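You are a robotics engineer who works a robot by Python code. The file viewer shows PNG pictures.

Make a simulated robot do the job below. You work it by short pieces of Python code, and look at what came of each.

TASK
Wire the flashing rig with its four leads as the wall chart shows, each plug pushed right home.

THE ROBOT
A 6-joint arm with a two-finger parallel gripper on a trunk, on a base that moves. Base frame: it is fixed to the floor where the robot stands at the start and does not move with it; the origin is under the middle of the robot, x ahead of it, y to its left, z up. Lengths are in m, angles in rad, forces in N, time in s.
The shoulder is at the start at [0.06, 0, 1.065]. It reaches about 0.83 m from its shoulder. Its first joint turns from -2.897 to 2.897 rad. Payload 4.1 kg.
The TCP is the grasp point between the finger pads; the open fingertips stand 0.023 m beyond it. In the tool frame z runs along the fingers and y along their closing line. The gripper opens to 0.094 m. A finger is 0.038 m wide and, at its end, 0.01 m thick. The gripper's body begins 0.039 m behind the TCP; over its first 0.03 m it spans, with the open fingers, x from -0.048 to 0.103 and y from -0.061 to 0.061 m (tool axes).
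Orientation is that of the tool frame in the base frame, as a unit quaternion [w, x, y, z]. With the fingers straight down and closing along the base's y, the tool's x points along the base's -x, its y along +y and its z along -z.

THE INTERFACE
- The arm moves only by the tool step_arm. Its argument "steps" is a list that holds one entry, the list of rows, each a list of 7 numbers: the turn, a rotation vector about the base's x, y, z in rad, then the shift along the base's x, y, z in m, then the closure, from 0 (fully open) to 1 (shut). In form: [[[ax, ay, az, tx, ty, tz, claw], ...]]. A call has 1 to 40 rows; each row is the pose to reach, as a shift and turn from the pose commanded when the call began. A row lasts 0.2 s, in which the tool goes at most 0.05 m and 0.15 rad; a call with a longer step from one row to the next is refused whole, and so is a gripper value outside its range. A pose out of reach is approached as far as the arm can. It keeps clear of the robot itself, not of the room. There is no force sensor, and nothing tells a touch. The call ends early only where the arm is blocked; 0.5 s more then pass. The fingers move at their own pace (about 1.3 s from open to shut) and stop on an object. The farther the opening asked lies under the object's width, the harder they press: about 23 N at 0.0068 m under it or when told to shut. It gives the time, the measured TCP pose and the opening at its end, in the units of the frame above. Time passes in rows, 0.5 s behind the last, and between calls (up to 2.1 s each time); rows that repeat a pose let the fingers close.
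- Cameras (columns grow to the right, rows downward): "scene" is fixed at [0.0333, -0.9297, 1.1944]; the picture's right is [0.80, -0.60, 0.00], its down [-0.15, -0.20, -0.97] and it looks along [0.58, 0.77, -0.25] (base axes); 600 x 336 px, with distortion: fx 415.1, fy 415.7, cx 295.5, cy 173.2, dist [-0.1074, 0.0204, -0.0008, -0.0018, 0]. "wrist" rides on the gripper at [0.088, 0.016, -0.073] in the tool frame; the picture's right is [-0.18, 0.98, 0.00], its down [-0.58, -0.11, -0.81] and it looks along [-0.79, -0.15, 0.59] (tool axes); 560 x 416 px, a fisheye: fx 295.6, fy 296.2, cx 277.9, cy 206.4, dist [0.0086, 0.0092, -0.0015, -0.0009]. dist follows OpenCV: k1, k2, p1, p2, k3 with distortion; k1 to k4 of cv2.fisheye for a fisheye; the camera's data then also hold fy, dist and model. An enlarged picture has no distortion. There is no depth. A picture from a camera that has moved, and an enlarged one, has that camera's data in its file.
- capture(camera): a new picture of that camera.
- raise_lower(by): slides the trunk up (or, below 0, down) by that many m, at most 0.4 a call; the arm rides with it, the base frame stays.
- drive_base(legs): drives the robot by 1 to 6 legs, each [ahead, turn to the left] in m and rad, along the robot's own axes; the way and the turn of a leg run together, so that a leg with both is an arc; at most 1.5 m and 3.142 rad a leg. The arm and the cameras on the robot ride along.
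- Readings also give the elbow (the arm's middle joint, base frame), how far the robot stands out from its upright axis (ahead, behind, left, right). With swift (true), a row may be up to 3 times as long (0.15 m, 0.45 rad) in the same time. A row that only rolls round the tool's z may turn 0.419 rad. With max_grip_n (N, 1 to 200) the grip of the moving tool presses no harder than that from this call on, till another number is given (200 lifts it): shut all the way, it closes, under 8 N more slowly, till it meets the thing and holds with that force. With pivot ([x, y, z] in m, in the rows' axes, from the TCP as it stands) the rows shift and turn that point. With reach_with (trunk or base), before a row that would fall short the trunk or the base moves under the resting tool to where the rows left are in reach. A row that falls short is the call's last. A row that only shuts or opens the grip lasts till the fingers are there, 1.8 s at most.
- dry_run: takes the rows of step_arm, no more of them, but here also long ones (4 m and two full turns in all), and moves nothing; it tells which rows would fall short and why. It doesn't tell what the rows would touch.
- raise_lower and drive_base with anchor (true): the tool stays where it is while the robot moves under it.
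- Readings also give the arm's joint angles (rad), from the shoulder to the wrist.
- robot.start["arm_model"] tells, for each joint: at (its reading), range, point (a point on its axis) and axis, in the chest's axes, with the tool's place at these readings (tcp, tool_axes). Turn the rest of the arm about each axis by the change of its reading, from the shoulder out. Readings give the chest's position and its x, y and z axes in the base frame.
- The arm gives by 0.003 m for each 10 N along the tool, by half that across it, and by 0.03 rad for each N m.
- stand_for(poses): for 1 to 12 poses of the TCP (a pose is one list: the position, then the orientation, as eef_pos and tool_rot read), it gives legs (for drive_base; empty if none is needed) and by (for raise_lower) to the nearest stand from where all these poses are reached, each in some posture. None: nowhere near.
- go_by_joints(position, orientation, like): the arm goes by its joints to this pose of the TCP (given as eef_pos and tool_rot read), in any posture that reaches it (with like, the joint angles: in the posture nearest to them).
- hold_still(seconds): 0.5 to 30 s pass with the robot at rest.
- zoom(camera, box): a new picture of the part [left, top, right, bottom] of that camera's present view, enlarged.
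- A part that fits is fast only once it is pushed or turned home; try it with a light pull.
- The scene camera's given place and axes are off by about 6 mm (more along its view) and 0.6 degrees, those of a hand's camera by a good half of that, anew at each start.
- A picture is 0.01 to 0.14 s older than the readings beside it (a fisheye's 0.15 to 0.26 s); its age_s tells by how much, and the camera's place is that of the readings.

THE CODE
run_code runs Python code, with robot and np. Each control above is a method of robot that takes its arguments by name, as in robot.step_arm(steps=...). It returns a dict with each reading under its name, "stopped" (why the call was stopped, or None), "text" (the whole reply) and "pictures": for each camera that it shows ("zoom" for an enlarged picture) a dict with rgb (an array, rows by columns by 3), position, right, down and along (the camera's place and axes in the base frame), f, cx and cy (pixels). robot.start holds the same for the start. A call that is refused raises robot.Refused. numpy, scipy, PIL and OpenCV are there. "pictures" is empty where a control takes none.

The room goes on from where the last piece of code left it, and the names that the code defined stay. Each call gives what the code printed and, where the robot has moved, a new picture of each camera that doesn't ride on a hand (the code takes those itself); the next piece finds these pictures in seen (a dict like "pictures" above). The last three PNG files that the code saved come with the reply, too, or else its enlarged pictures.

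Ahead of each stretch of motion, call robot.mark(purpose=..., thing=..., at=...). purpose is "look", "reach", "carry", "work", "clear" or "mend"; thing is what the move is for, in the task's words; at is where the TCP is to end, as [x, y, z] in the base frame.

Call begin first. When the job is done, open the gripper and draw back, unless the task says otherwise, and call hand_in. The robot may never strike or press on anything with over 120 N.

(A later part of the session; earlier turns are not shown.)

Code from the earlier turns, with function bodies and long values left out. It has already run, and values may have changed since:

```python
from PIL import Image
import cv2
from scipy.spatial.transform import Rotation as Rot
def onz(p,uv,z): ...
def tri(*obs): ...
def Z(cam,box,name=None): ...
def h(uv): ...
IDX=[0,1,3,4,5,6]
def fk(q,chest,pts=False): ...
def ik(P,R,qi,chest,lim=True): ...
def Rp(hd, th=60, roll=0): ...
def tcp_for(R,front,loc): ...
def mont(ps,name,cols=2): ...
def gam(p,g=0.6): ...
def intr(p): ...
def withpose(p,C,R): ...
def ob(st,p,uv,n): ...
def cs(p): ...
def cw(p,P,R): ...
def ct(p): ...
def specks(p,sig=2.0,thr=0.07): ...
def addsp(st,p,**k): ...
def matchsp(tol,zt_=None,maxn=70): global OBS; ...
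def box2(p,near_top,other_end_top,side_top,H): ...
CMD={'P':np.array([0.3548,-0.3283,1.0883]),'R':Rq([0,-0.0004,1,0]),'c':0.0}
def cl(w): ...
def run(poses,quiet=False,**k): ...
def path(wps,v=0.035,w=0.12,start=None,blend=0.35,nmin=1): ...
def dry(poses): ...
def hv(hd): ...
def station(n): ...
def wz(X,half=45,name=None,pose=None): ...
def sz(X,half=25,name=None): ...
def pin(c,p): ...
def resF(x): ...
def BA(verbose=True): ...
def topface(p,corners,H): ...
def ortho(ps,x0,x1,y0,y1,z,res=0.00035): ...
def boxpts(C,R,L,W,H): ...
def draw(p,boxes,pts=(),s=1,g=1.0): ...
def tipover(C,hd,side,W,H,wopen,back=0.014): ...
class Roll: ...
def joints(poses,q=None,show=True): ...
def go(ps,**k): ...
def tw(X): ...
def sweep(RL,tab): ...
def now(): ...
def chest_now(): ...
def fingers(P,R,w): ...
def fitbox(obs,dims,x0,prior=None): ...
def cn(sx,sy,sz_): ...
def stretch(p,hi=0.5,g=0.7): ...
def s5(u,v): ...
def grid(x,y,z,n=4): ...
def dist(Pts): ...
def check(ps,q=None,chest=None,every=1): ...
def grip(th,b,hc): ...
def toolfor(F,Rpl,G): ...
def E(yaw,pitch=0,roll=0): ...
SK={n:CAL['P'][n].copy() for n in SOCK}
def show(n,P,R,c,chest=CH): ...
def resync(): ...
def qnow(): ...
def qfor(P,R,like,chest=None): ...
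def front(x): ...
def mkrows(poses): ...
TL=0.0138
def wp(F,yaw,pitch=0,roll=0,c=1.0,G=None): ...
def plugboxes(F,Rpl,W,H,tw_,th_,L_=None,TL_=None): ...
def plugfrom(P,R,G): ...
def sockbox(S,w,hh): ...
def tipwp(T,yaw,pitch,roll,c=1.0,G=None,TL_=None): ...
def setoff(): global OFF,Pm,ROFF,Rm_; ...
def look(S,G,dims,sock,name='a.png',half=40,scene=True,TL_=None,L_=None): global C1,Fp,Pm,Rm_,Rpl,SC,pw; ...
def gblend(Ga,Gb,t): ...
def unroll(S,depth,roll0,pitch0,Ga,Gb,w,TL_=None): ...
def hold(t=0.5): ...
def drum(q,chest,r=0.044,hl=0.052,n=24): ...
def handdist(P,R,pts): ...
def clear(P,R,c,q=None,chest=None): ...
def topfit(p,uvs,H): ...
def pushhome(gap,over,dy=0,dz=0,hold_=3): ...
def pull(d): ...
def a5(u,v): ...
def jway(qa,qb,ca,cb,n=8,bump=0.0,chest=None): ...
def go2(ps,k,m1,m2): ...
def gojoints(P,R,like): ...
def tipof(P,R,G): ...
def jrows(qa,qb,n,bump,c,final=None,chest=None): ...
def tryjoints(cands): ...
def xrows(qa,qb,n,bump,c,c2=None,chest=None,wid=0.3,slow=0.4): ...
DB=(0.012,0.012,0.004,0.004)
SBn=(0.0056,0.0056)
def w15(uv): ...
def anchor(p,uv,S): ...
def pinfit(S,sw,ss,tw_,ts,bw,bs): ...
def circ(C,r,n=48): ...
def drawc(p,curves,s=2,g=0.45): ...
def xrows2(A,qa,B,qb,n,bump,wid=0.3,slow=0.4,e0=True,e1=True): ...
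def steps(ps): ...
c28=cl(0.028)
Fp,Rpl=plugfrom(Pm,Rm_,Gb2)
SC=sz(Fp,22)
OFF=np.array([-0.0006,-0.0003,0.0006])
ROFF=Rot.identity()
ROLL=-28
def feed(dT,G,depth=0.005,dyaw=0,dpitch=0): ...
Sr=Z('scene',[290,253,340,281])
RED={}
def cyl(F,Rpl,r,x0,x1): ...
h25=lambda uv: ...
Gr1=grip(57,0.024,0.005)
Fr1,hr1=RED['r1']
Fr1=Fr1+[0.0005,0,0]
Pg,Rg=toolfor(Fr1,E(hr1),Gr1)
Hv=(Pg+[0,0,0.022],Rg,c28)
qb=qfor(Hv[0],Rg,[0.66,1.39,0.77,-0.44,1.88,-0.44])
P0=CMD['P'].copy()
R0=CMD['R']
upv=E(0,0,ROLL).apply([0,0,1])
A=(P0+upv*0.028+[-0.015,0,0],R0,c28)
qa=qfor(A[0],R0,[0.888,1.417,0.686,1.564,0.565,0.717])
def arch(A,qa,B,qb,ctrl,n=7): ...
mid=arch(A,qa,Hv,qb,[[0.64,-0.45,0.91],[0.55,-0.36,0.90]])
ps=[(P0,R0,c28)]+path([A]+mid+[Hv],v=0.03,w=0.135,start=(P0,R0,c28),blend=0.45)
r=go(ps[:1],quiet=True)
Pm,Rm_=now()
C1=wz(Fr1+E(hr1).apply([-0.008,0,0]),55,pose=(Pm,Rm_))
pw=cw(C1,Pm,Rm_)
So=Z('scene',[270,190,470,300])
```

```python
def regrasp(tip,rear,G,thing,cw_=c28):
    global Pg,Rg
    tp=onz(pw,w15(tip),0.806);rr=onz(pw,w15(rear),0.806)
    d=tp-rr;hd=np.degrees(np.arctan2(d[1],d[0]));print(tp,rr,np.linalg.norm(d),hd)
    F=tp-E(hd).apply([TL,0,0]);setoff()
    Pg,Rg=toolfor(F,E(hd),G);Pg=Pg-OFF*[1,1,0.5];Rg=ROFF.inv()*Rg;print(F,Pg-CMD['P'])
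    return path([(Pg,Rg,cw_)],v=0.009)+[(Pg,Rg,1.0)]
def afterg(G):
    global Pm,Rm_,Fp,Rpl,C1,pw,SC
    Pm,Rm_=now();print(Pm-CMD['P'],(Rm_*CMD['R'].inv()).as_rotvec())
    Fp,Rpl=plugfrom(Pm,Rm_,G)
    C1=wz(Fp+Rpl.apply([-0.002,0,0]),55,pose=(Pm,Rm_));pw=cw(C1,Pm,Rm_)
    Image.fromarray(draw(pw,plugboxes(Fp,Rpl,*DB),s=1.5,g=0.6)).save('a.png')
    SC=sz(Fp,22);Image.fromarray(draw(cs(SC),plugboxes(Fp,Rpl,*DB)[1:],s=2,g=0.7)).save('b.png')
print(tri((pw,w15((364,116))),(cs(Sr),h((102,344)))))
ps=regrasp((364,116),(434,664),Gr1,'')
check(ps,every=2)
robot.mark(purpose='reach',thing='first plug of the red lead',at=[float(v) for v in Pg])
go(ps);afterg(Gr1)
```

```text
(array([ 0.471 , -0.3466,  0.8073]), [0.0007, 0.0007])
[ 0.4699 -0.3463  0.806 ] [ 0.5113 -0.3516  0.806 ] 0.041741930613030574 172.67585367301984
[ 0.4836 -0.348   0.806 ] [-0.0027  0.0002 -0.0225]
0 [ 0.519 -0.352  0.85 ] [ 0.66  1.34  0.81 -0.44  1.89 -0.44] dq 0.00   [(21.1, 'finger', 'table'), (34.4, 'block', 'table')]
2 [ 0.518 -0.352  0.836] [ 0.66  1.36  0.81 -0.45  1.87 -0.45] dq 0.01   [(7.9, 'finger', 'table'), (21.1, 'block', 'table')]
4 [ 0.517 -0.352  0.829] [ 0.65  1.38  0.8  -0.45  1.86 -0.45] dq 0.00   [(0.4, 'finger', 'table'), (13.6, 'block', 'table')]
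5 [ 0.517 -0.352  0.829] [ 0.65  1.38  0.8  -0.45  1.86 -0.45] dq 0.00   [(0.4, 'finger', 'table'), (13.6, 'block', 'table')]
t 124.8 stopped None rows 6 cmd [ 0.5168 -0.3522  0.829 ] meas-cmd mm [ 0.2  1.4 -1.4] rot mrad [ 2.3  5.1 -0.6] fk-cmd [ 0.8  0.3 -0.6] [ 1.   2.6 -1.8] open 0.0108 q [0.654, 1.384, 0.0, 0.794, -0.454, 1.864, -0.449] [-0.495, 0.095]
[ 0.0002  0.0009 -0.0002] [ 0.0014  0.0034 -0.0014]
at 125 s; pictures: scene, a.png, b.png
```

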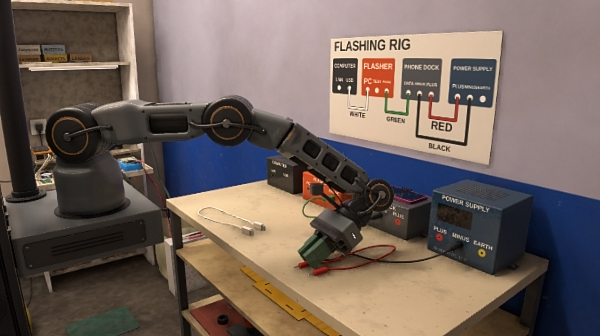

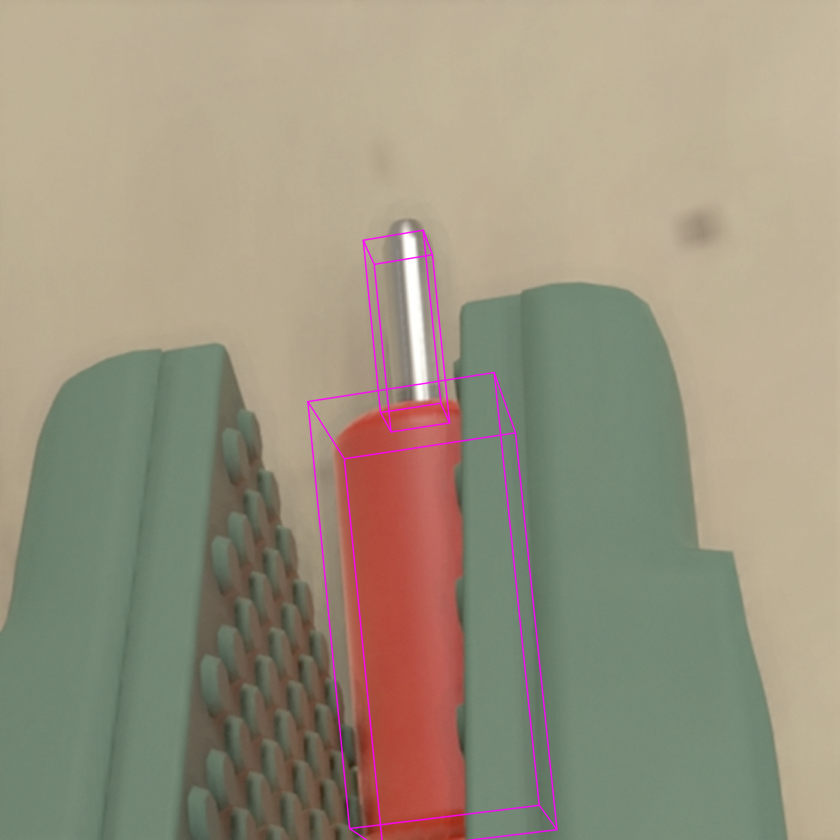

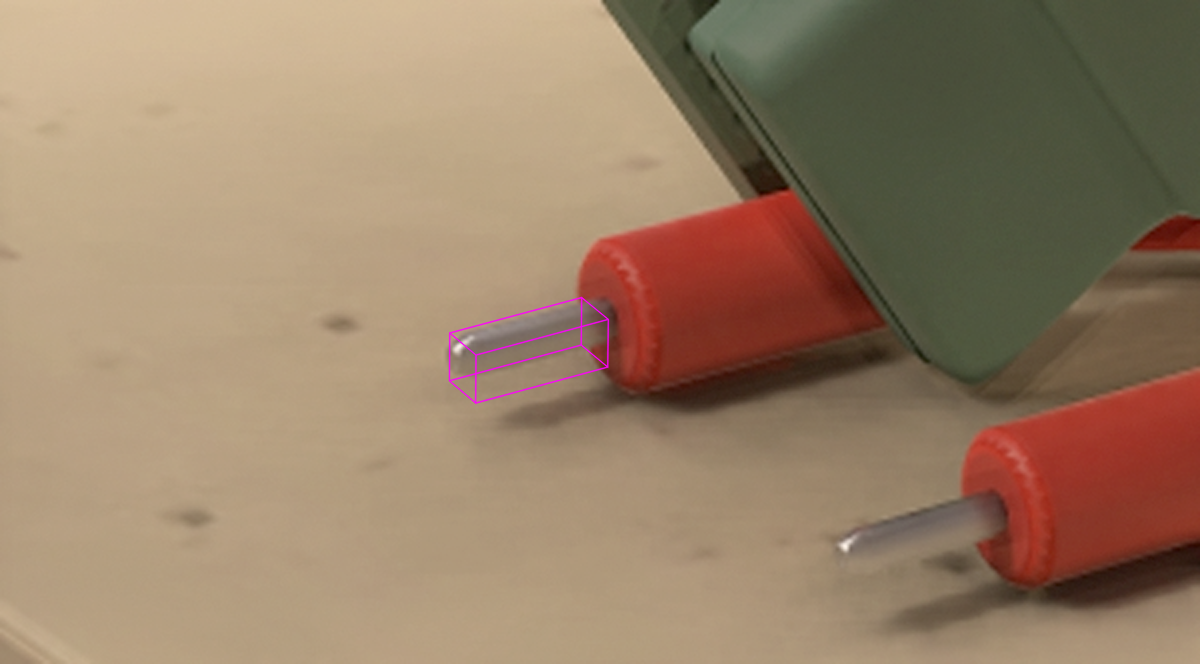

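```python
S=SK['pP'];Gr1=grip(57,0.0232,0.0055);Gg=Gr1;OFF=np.array([-0.0006,-0.0003,0.0006]);ROFF=Rot.identity()
ROLL=-20
for roll in (-10,-15,-20,-25):
    P,R,c=tipwp(S+[0.022,0,0],0,0,roll,1,Gr1);q,e=ik(P,R,[0.86,1.37,0,0.76,1.57,0.55,0.76],chest_now());print(roll,np.round(q[IDX],2),e)
B=tipwp(S+[-0.016,0,0.002],1.0,-0.5,ROLL,1.0,Gr1);qb=qfor(B[0],B[1],[0.82,1.23,1.04,1.76,0.55,0.63]);print(qb)
P0=CMD['P'].copy();R0=CMD['R']
A=(P0+[0,0,0.02],R0,1.0);qa=qfor(A[0],R0,[0.654,1.384,0.794,-0.454,1.864,-0.449])
mid=arch(A,qa,B,qb,[[0.53,-0.34,0.97],[0.64,-0.40,0.97],[0.68,-0.465,0.89]],n=8)
ps=path([A]+mid+[B],v=0.03,w=0.13,blend=0.45)
ps.append(ps[-1]);print(len(ps))
steps(ps);check(ps,every=2);dry(ps)
for p in ps[::3]: print(np.round(tipof(p[0],p[1],Gr1),3),np.round(plugfrom(p[0],p[1],Gr1)[1].as_euler('ZYX',degrees=True)))
```

```text
-10 [0.84 1.33 0.81 1.36 0.61 1.17] 9.609342859873727e-10
-15 [0.83 1.29 0.88 1.46 0.56 1.  ] 5.111787001626449e-10
-20 [0.82 1.27 0.94 1.59 0.51 0.8 ] 1.6849540250652247e-09
-25 [0.81 1.25 0.99 1.74 0.47 0.59] 8.501313482138811e-10
[0.8739 1.1816 0.     1.1195 1.7078 0.5751 0.6178]
28
[(7, 0.0), (19, 0.04), (20, 0.13), (19, 0.13), (16, 0.13), (15, 0.13), (14, 0.13), (13, 0.13), (13, 0.13), (13, 0.13), (13, 0.13), (13, 0.13), (12, 0.13), (12, 0.13), (12, 0.13), (12, 0.13), (12, 0.13), (12, 0.13), (11, 0.13), (10, 0.13), (10, 0.13), (9, 0.13), (8, 0.13), (7, 0.13), (7, 0.13), (5, 0.1), (2, 0.03), (0, 0.0)]
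0 [ 0.517 -0.352  0.836] [ 0.65  1.36  0.82 -0.46  1.86 -0.45] dq 0.03   [(7.9, 'finger', 'table'), (21.1, 'block', 'table')]
2 [ 0.524 -0.352  0.875] [ 0.69  1.24  0.88 -0.33  1.84 -0.41] dq 0.10   [(45.4, 'finger', 'table'), (67.1, 'block', 'table')]
4 [ 0.539 -0.356  0.907] [ 0.74  1.16  0.87 -0.14  1.82 -0.33] dq 0.10   [(76.3, 'finger', 'table'), (108.3, 'block', 'table')]
6 [ 0.558 -0.364  0.926] [ 0.78  1.14  0.8   0.05  1.81 -0.22] dq 0.09   [(95.2, 'finger', 'table'), (134.0, 'block', 'table')]
8 [ 0.579 -0.376  0.936] [ 0.83  1.16  0.72  0.24  1.77 -0.08] dq 0.09   [(104.6, 'finger', 'table'), (133.0, 'block', 'psu')]
10 [ 0.6   -0.39   0.938] [0.87 1.19 0.67 0.41 1.7  0.06] dq 0.08   [(106.8, 'finger', 'table'), (122.8, 'block', 'psu')]
12 [ 0.62  -0.404  0.934] [0.9  1.2  0.67 0.56 1.58 0.2 ] dq 0.08   [(103.4, 'finger', 'table'), (108.0, 'rail', 'psu')]
14 [ 0.639 -0.419  0.926] [0.92 1.21 0.71 0.7  1.43 0.32] dq 0.08   [(95.5, 'finger', 'table'), (97.9, 'rail', 'psu')]
16 [ 0.655 -0.433  0.915] [0.94 1.2  0.78 0.85 1.27 0.42] dq 0.08   [(84.9, 'finger', 'table'), (85.2, 'finger', 'psu')]
18 [ 0.669 -0.446  0.903] [0.94 1.2  0.87 1.   1.1  0.5 ] dq 0.08   [(70.8, 'finger', 'psu'), (72.4, 'finger', 'table')]
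20 [ 0.68  -0.456  0.89 ] [0.94 1.19 0.95 1.17 0.93 0.56] dq 0.09   [(53.3, 'finger', 'psu'), (59.6, 'finger', 'table')]
22 [ 0.69  -0.465  0.878] [0.92 1.19 1.03 1.36 0.78 0.6 ] dq 0.10   [(41.7, 'finger', 'psu'), (47.6, 'finger', 'table')]
24 [ 0.697 -0.471  0.867] [0.89 1.18 1.1  1.58 0.64 0.62] dq 0.12   [(34.3, 'finger', 'psu'), (37.2, 'finger', 'table')]
26 [ 0.701 -0.473  0.862] [0.87 1.18 1.12 1.71 0.58 0.62] dq 0.03   [(31.4, 'finger', 'psu'), (32.2, 'finger', 'table')]
27 [ 0.701 -0.473  0.862] [0.87 1.18 1.12 1.71 0.58 0.62] dq 0.00   [(31.4, 'finger', 'psu'), (32.2, 'finger', 'table')]
every row is in reach
[ 0.471 -0.346  0.814] [173.  -0.  -0.]
[ 0.493 -0.338  0.861] [160.  12.  -4.]
[ 0.535 -0.339  0.888] [140.  23. -11.]
[ 0.584 -0.352  0.897] [116.  28. -20.]
[ 0.631 -0.372  0.895] [ 91.  27. -29.]
[ 0.672 -0.398  0.886] [ 68.  22. -34.]
[ 0.705 -0.426  0.873] [ 47.  14. -35.]
[ 0.729 -0.452  0.859] [ 27.   7. -31.]
[ 0.744 -0.473  0.846] [  8.   1. -23.]
[ 0.747 -0.48   0.841] [  1.  -0. -20.]
at 125 s; pictures: scene
```

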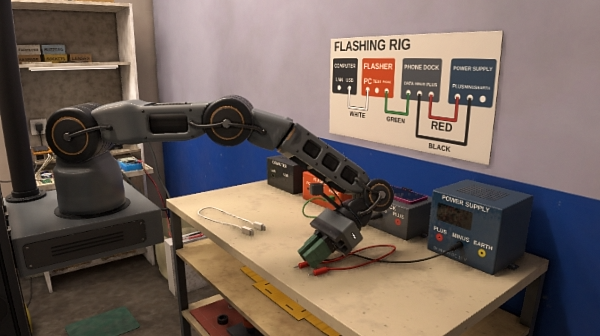

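```python
robot.mark(purpose='carry',thing='red plug to power supply PLUS',at=[float(v) for v in B[0]])
go(ps)
So=Z('scene',[270,190,470,300]);Image.fromarray(draw(cs(So),[],s=2.5,g=0.8)).save('c.png')
look(S,Gr1,DB,SBn)
```

```text
t 130.6 stopped None rows 28 cmd [ 0.7009 -0.4732  0.8623] meas-cmd mm [ 1.  -0.   0.6] rot mrad [ 0.2  6.2 -2.5] fk-cmd [-0.1 -1.1  0.2] [-0.3  7.2 -1.7] open 0.0107 q [0.874, 1.182, 0.0, 1.114, 1.691, 0.569, 0.634] [-0.495, 0.095]
off [-0.0001 -0.0005  0.001 ] tip-S [-0.0157 -0.0003  0.0021] [  0.8882  -0.1076 -19.9994]
at 131 s; pictures: scene, c.png, a.png, b.png
```

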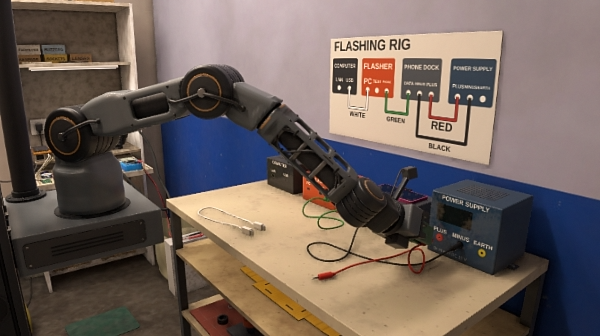

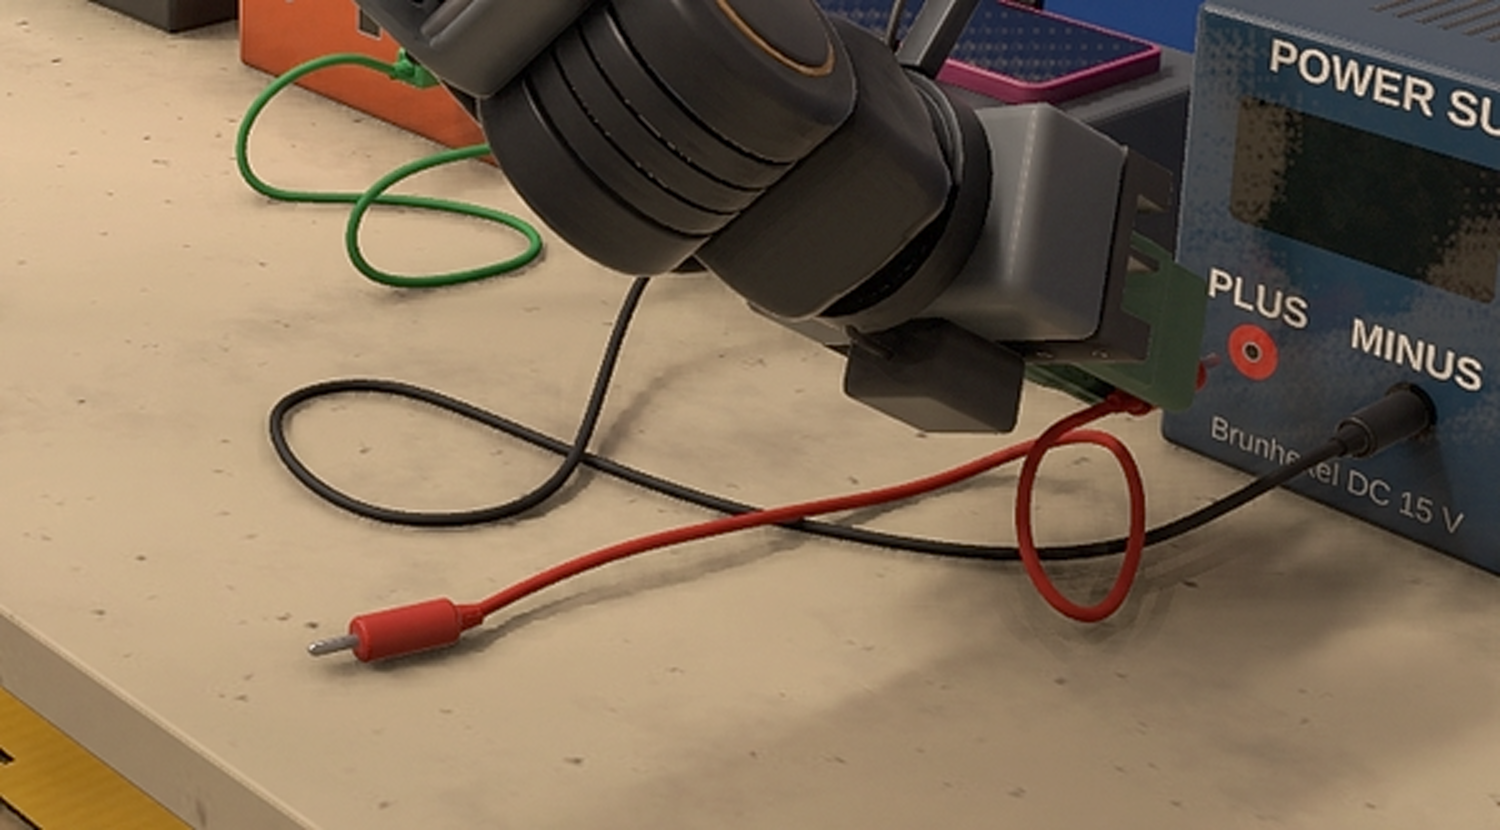

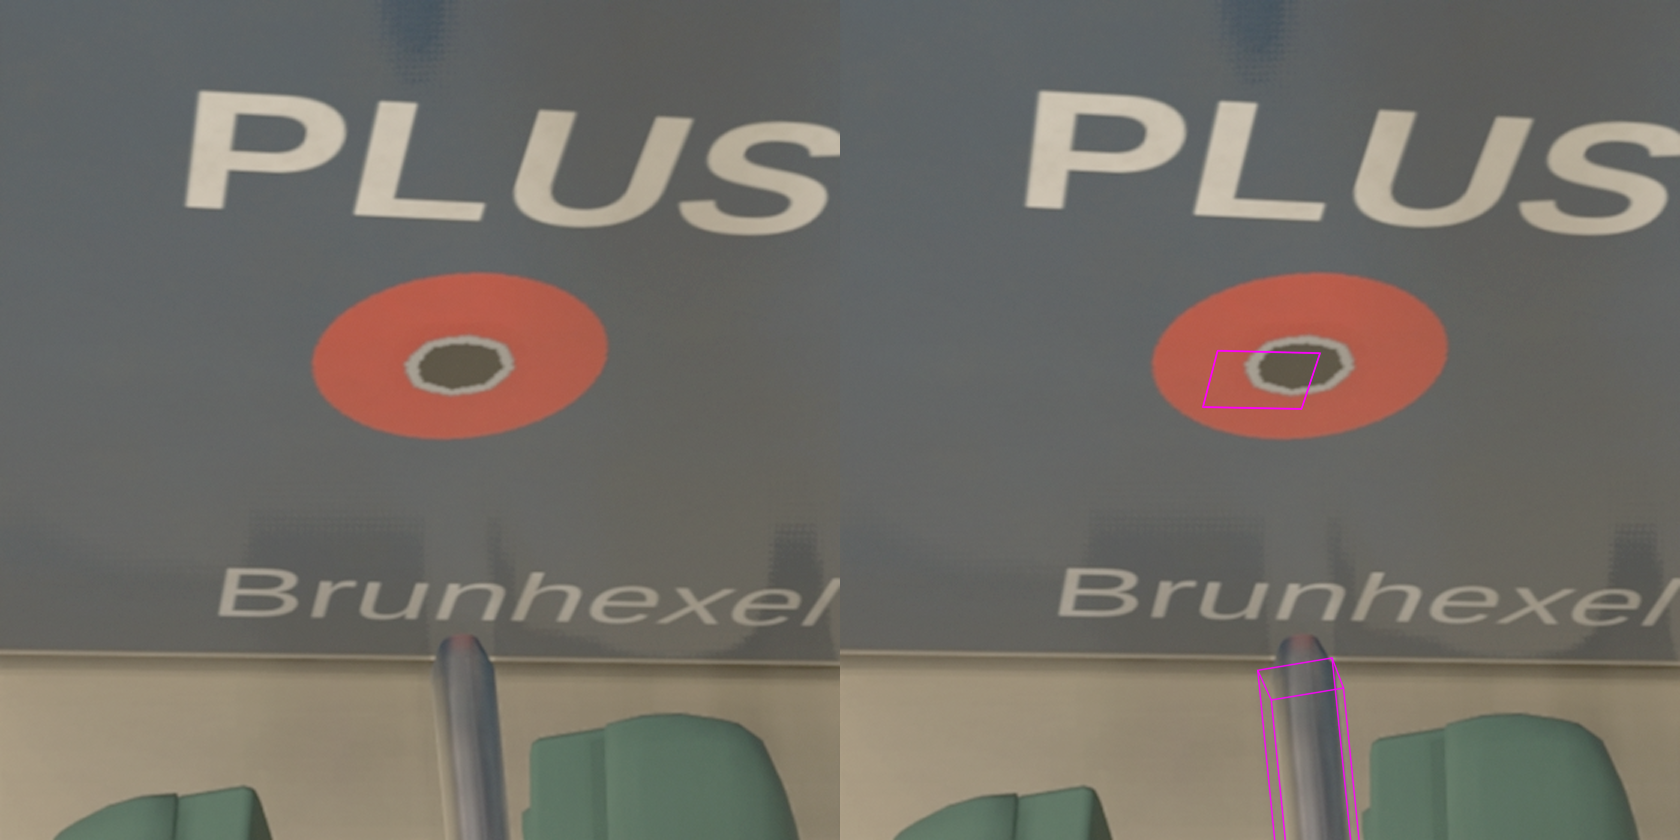

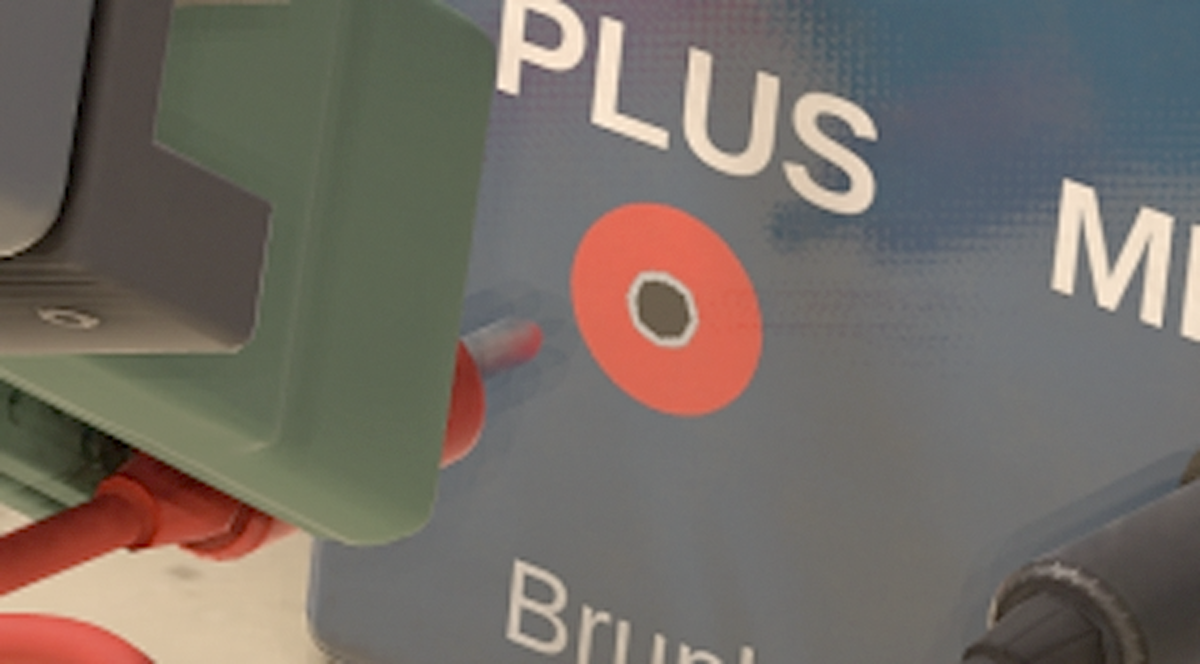

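```python
dT,ax_=pinfit(S,(460,365),(663,309),(461,639),(536,338),(483,838),(474,358))
assert abs(dT[1])<0.003 and abs(dT[2])<0.004
ps=feed(dT,Gr1,0.005,0,0)
check(ps,every=3)
robot.mark(purpose='carry',thing='red plug into power supply PLUS',at=[float(v) for v in ps[-1][0]])
go(ps)
look(S,Gr1,DB,SBn)
```

```text
cam shifts [-0.0005  0.0021 -0.0008] [ 0. -0.  0.] tip-S [-0.0155  0.0011  0.0012] [0.0006, 0.0006] yaw 0.5 pitch(down) 3.9
0 [ 0.703 -0.473  0.862] [0.87 1.19 1.11 1.7  0.57 0.63] dq 0.01   [(29.7, 'finger', 'psu'), (31.9, 'finger', 'table')]
3 [ 0.714 -0.474  0.861] [0.86 1.22 1.05 1.67 0.56 0.68] dq 0.01   [(17.9, 'finger', 'psu'), (30.9, 'finger', 'table')]
6 [ 0.721 -0.474  0.861] [0.85 1.23 1.01 1.64 0.55 0.71] dq 0.01   [(10.9, 'finger', 'psu'), (30.9, 'finger', 'table')]
7 [ 0.721 -0.474  0.861] [0.85 1.23 1.01 1.64 0.55 0.71] dq 0.00   [(10.9, 'finger', 'psu'), (30.9, 'finger', 'table')]
t 132.3 stopped None rows 8 cmd [ 0.7214 -0.4742  0.861 ] meas-cmd mm [-2.1  0.4 -0.2] rot mrad [-1.8  4.1  1.4] fk-cmd [-1.2 -0.8  0.3] [-0.7  3.4 -1.8] open 0.0107 q [0.85, 1.232, 0.0, 1.016, 1.639, 0.548, 0.716] [-0.495, 0.095]
off [-0.0019 -0.0002  0.0008] tip-S [ 0.0032 -0.001   0.0008] [  0.9572  -0.2897 -20.0573]
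at 132 s; pictures: scene, a.png, b.png
```

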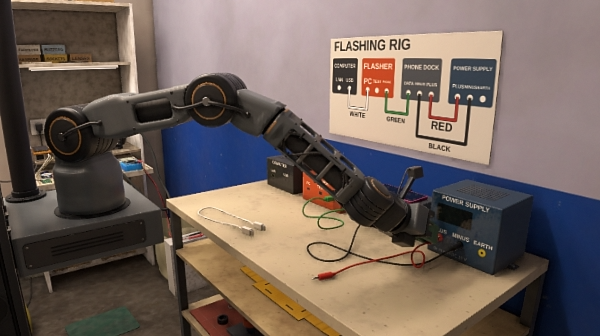

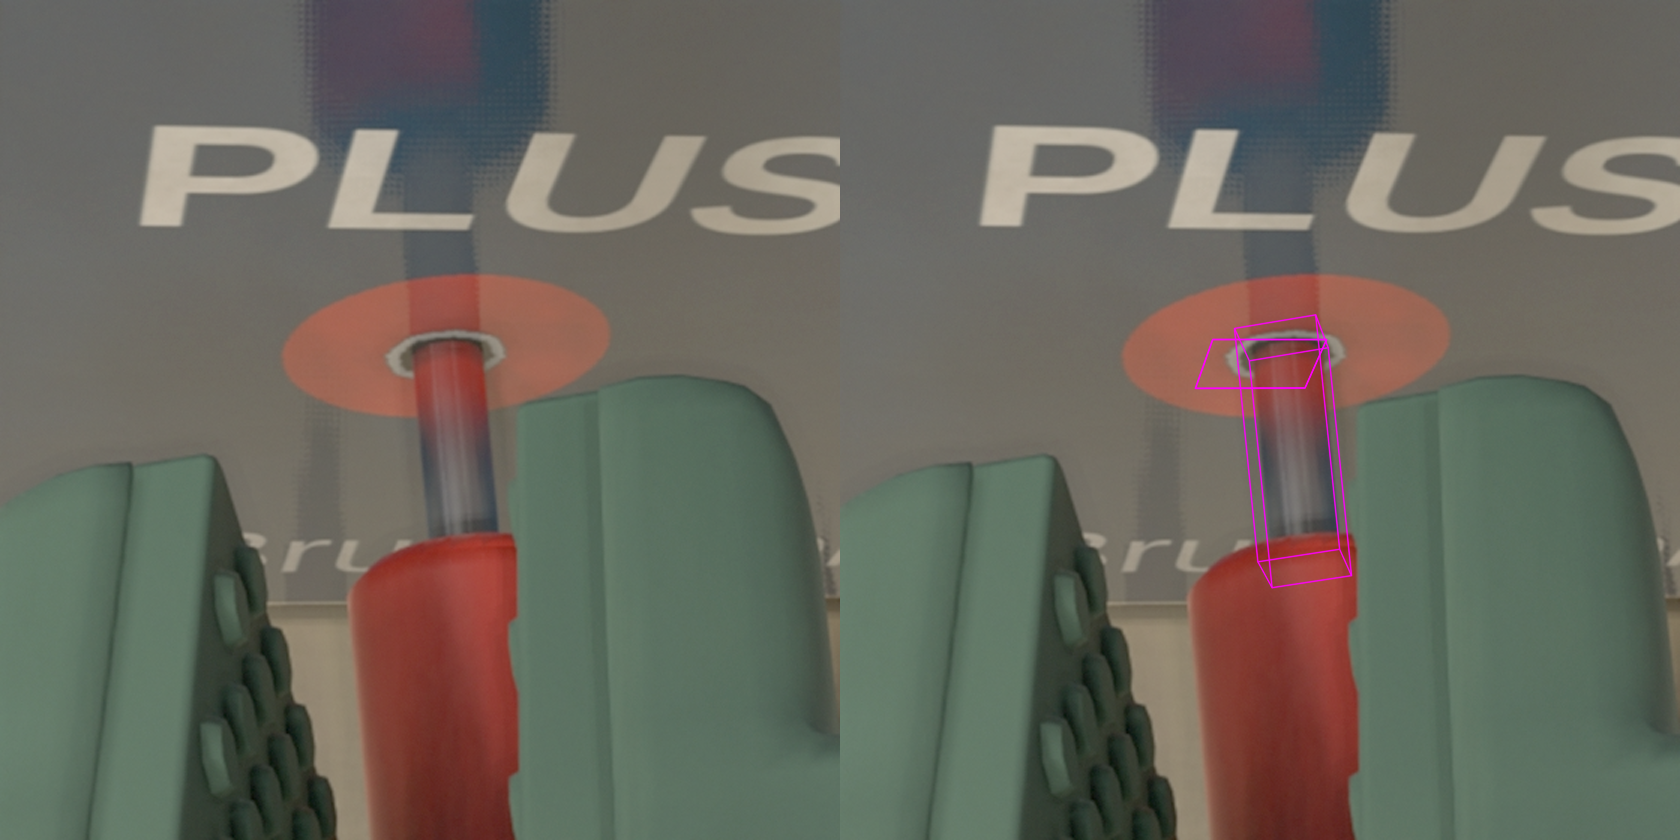

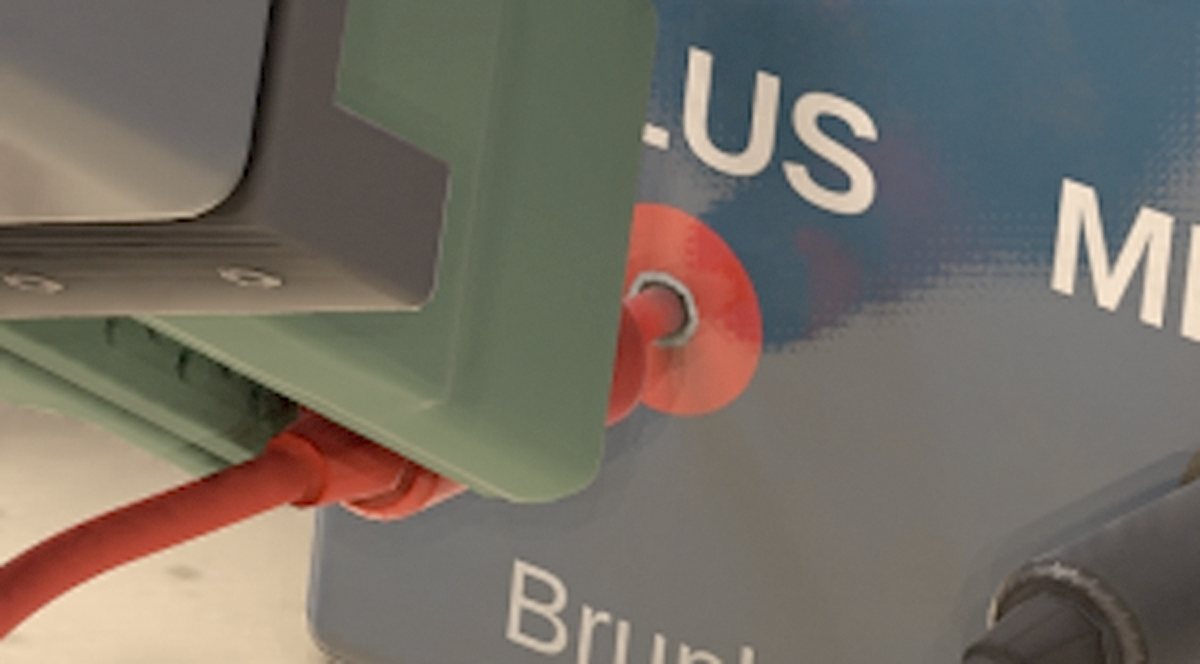

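```python
ps=pushhome(0.0095,0.008,hold_=2)[2:]
robot.mark(purpose='work',thing='press red plug home in power supply PLUS',at=[float(v) for v in CMD['P']+[0.0095,0,0]])
go(ps)
look(S,Gr1,DB,SBn,name='c.png',scene=False)
ps=pull(0.0098)
robot.mark(purpose='work',thing='light pull on red plug in power supply PLUS',at=[float(v) for v in ps[-1][0]])
go(ps)
look(S,Gr1,DB,SBn)
```

```text
t 134.0 stopped None rows 8 cmd [ 0.7389 -0.4742  0.861 ] meas-cmd mm [-8.7 -1.1 -0.8] rot mrad [ 3.8 13.6 -1.9] fk-cmd [-6.2 -1.1  0.4] [ 2.4 13.2 -1.4] open 0.0107 q [0.834, 1.265, 0.0, 0.942, 1.562, 0.531, 0.812] [-0.495, 0.095]
off [-0.0074 -0.0009  0.0007] tip-S [ 0.0149 -0.0017  0.0002] [  0.9103   0.2601 -19.8251]
t 135.3 stopped None rows 5 cmd [ 0.7291 -0.4742  0.861 ] meas-cmd mm [ 0.8 -0.8 -1.2] rot mrad [-3.1  1.4 -3.7] fk-cmd [ 0.7 -1.2 -0.1] [-2.8  0.9 -4. ] open 0.0107 q [0.838, 1.258, 0.0, 0.965, 1.613, 0.536, 0.757] [-0.495, 0.095]
off [ 0.0004 -0.0008  0.0002] tip-S [ 0.0131 -0.0018  0.0003] [  0.7796  -0.4359 -20.1647]
at 135 s; pictures: scene, c.png, a.png, b.png
```

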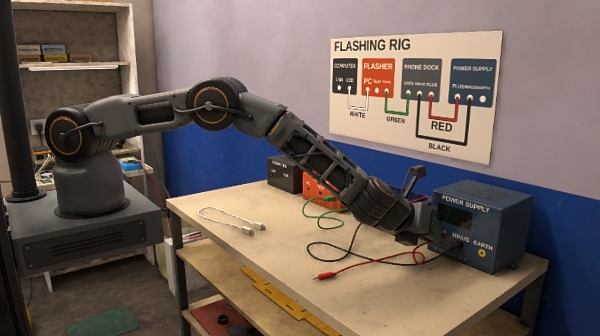

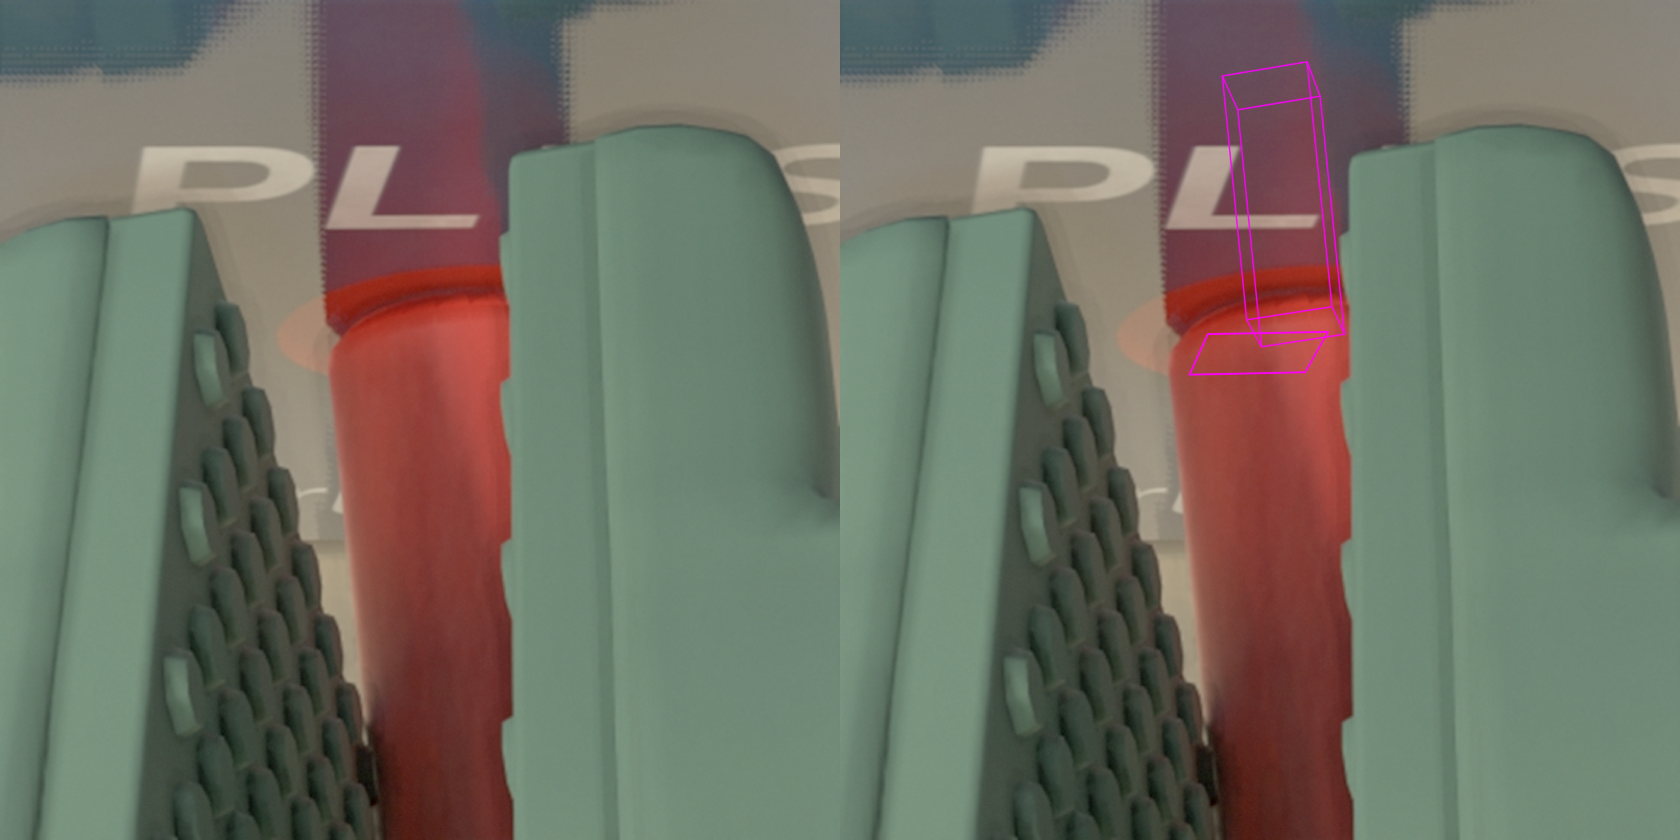

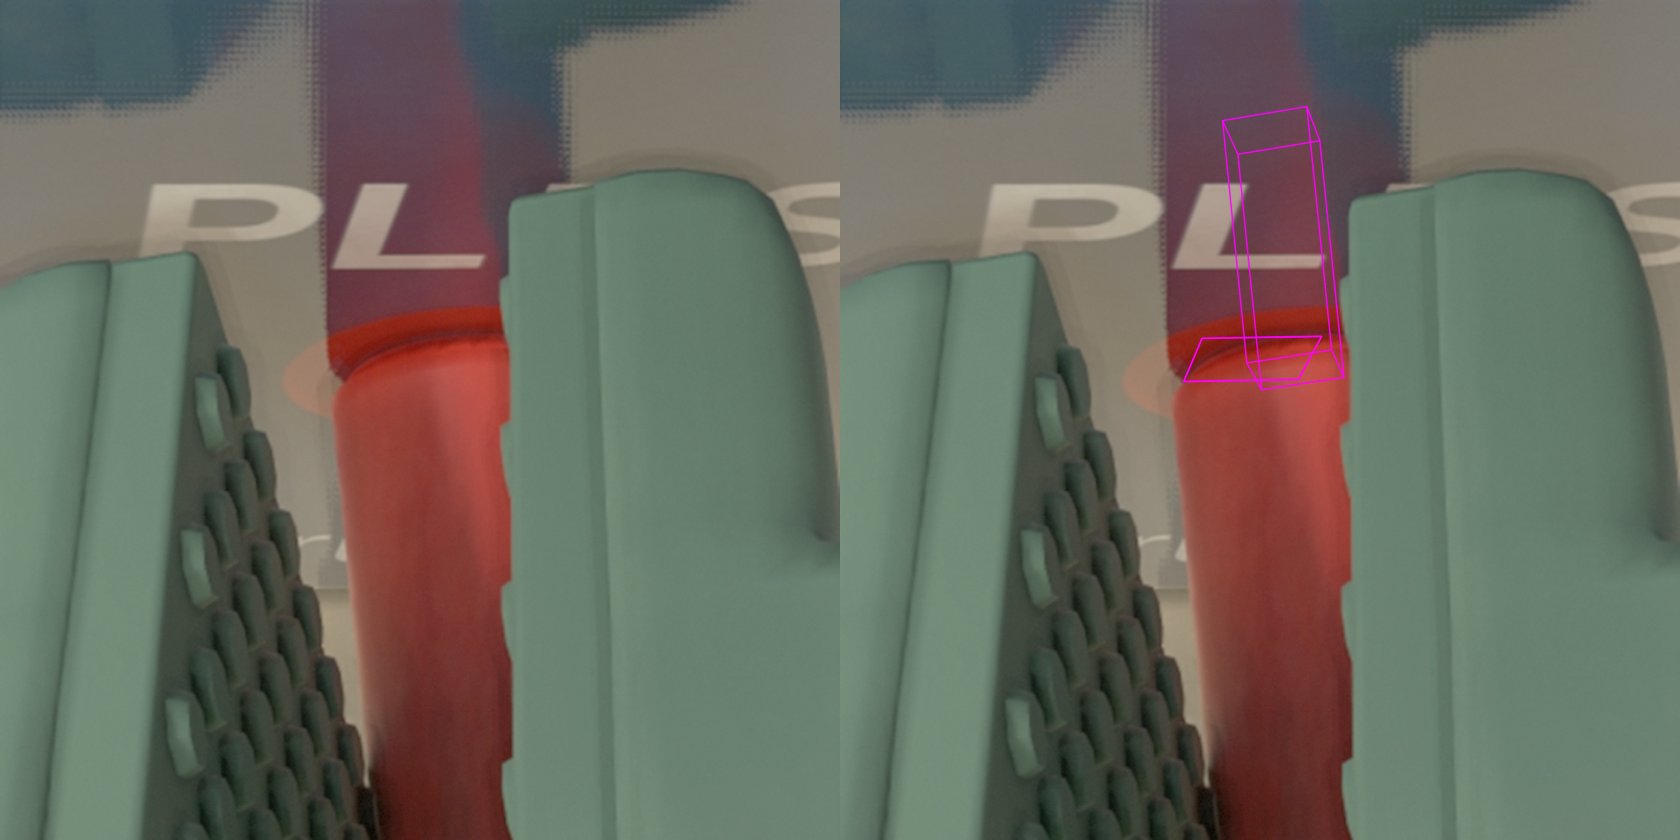

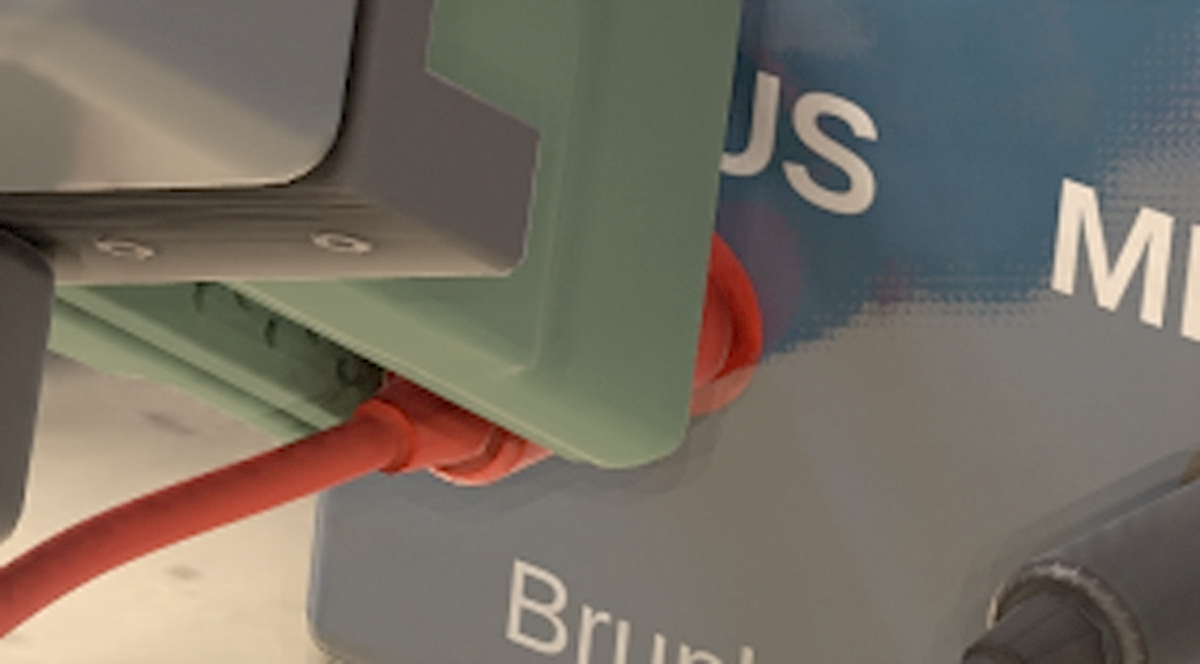

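```python
pc_,e=anchor(cs(SC),h((663,309)),S)
A_=drawc(pc_,[],2,0.8);B_=drawc(pc_,[(circ(S,0.008),(0,255,255)),(circ(S,0.006),(255,255,255)),(circ(S-[0.001,0,0],0.006),(255,255,0))],2,0.8)
mont([cv2.resize(x[180:440,580:840],None,fx=3,fy=3,interpolation=cv2.INTER_CUBIC) for x in (A_,B_)],'c.png')
Sr=Z('scene',[305,262,355,290]);Image.fromarray(draw(cs(Sr),[],s=2,g=0.7)).save('b.png')
So=Z('scene',[270,190,470,300]);Image.fromarray(draw(cs(So),[],s=2.5,g=0.8)).save('a.png')
```

```text
at 135 s; pictures: c.png, b.png, a.png
```

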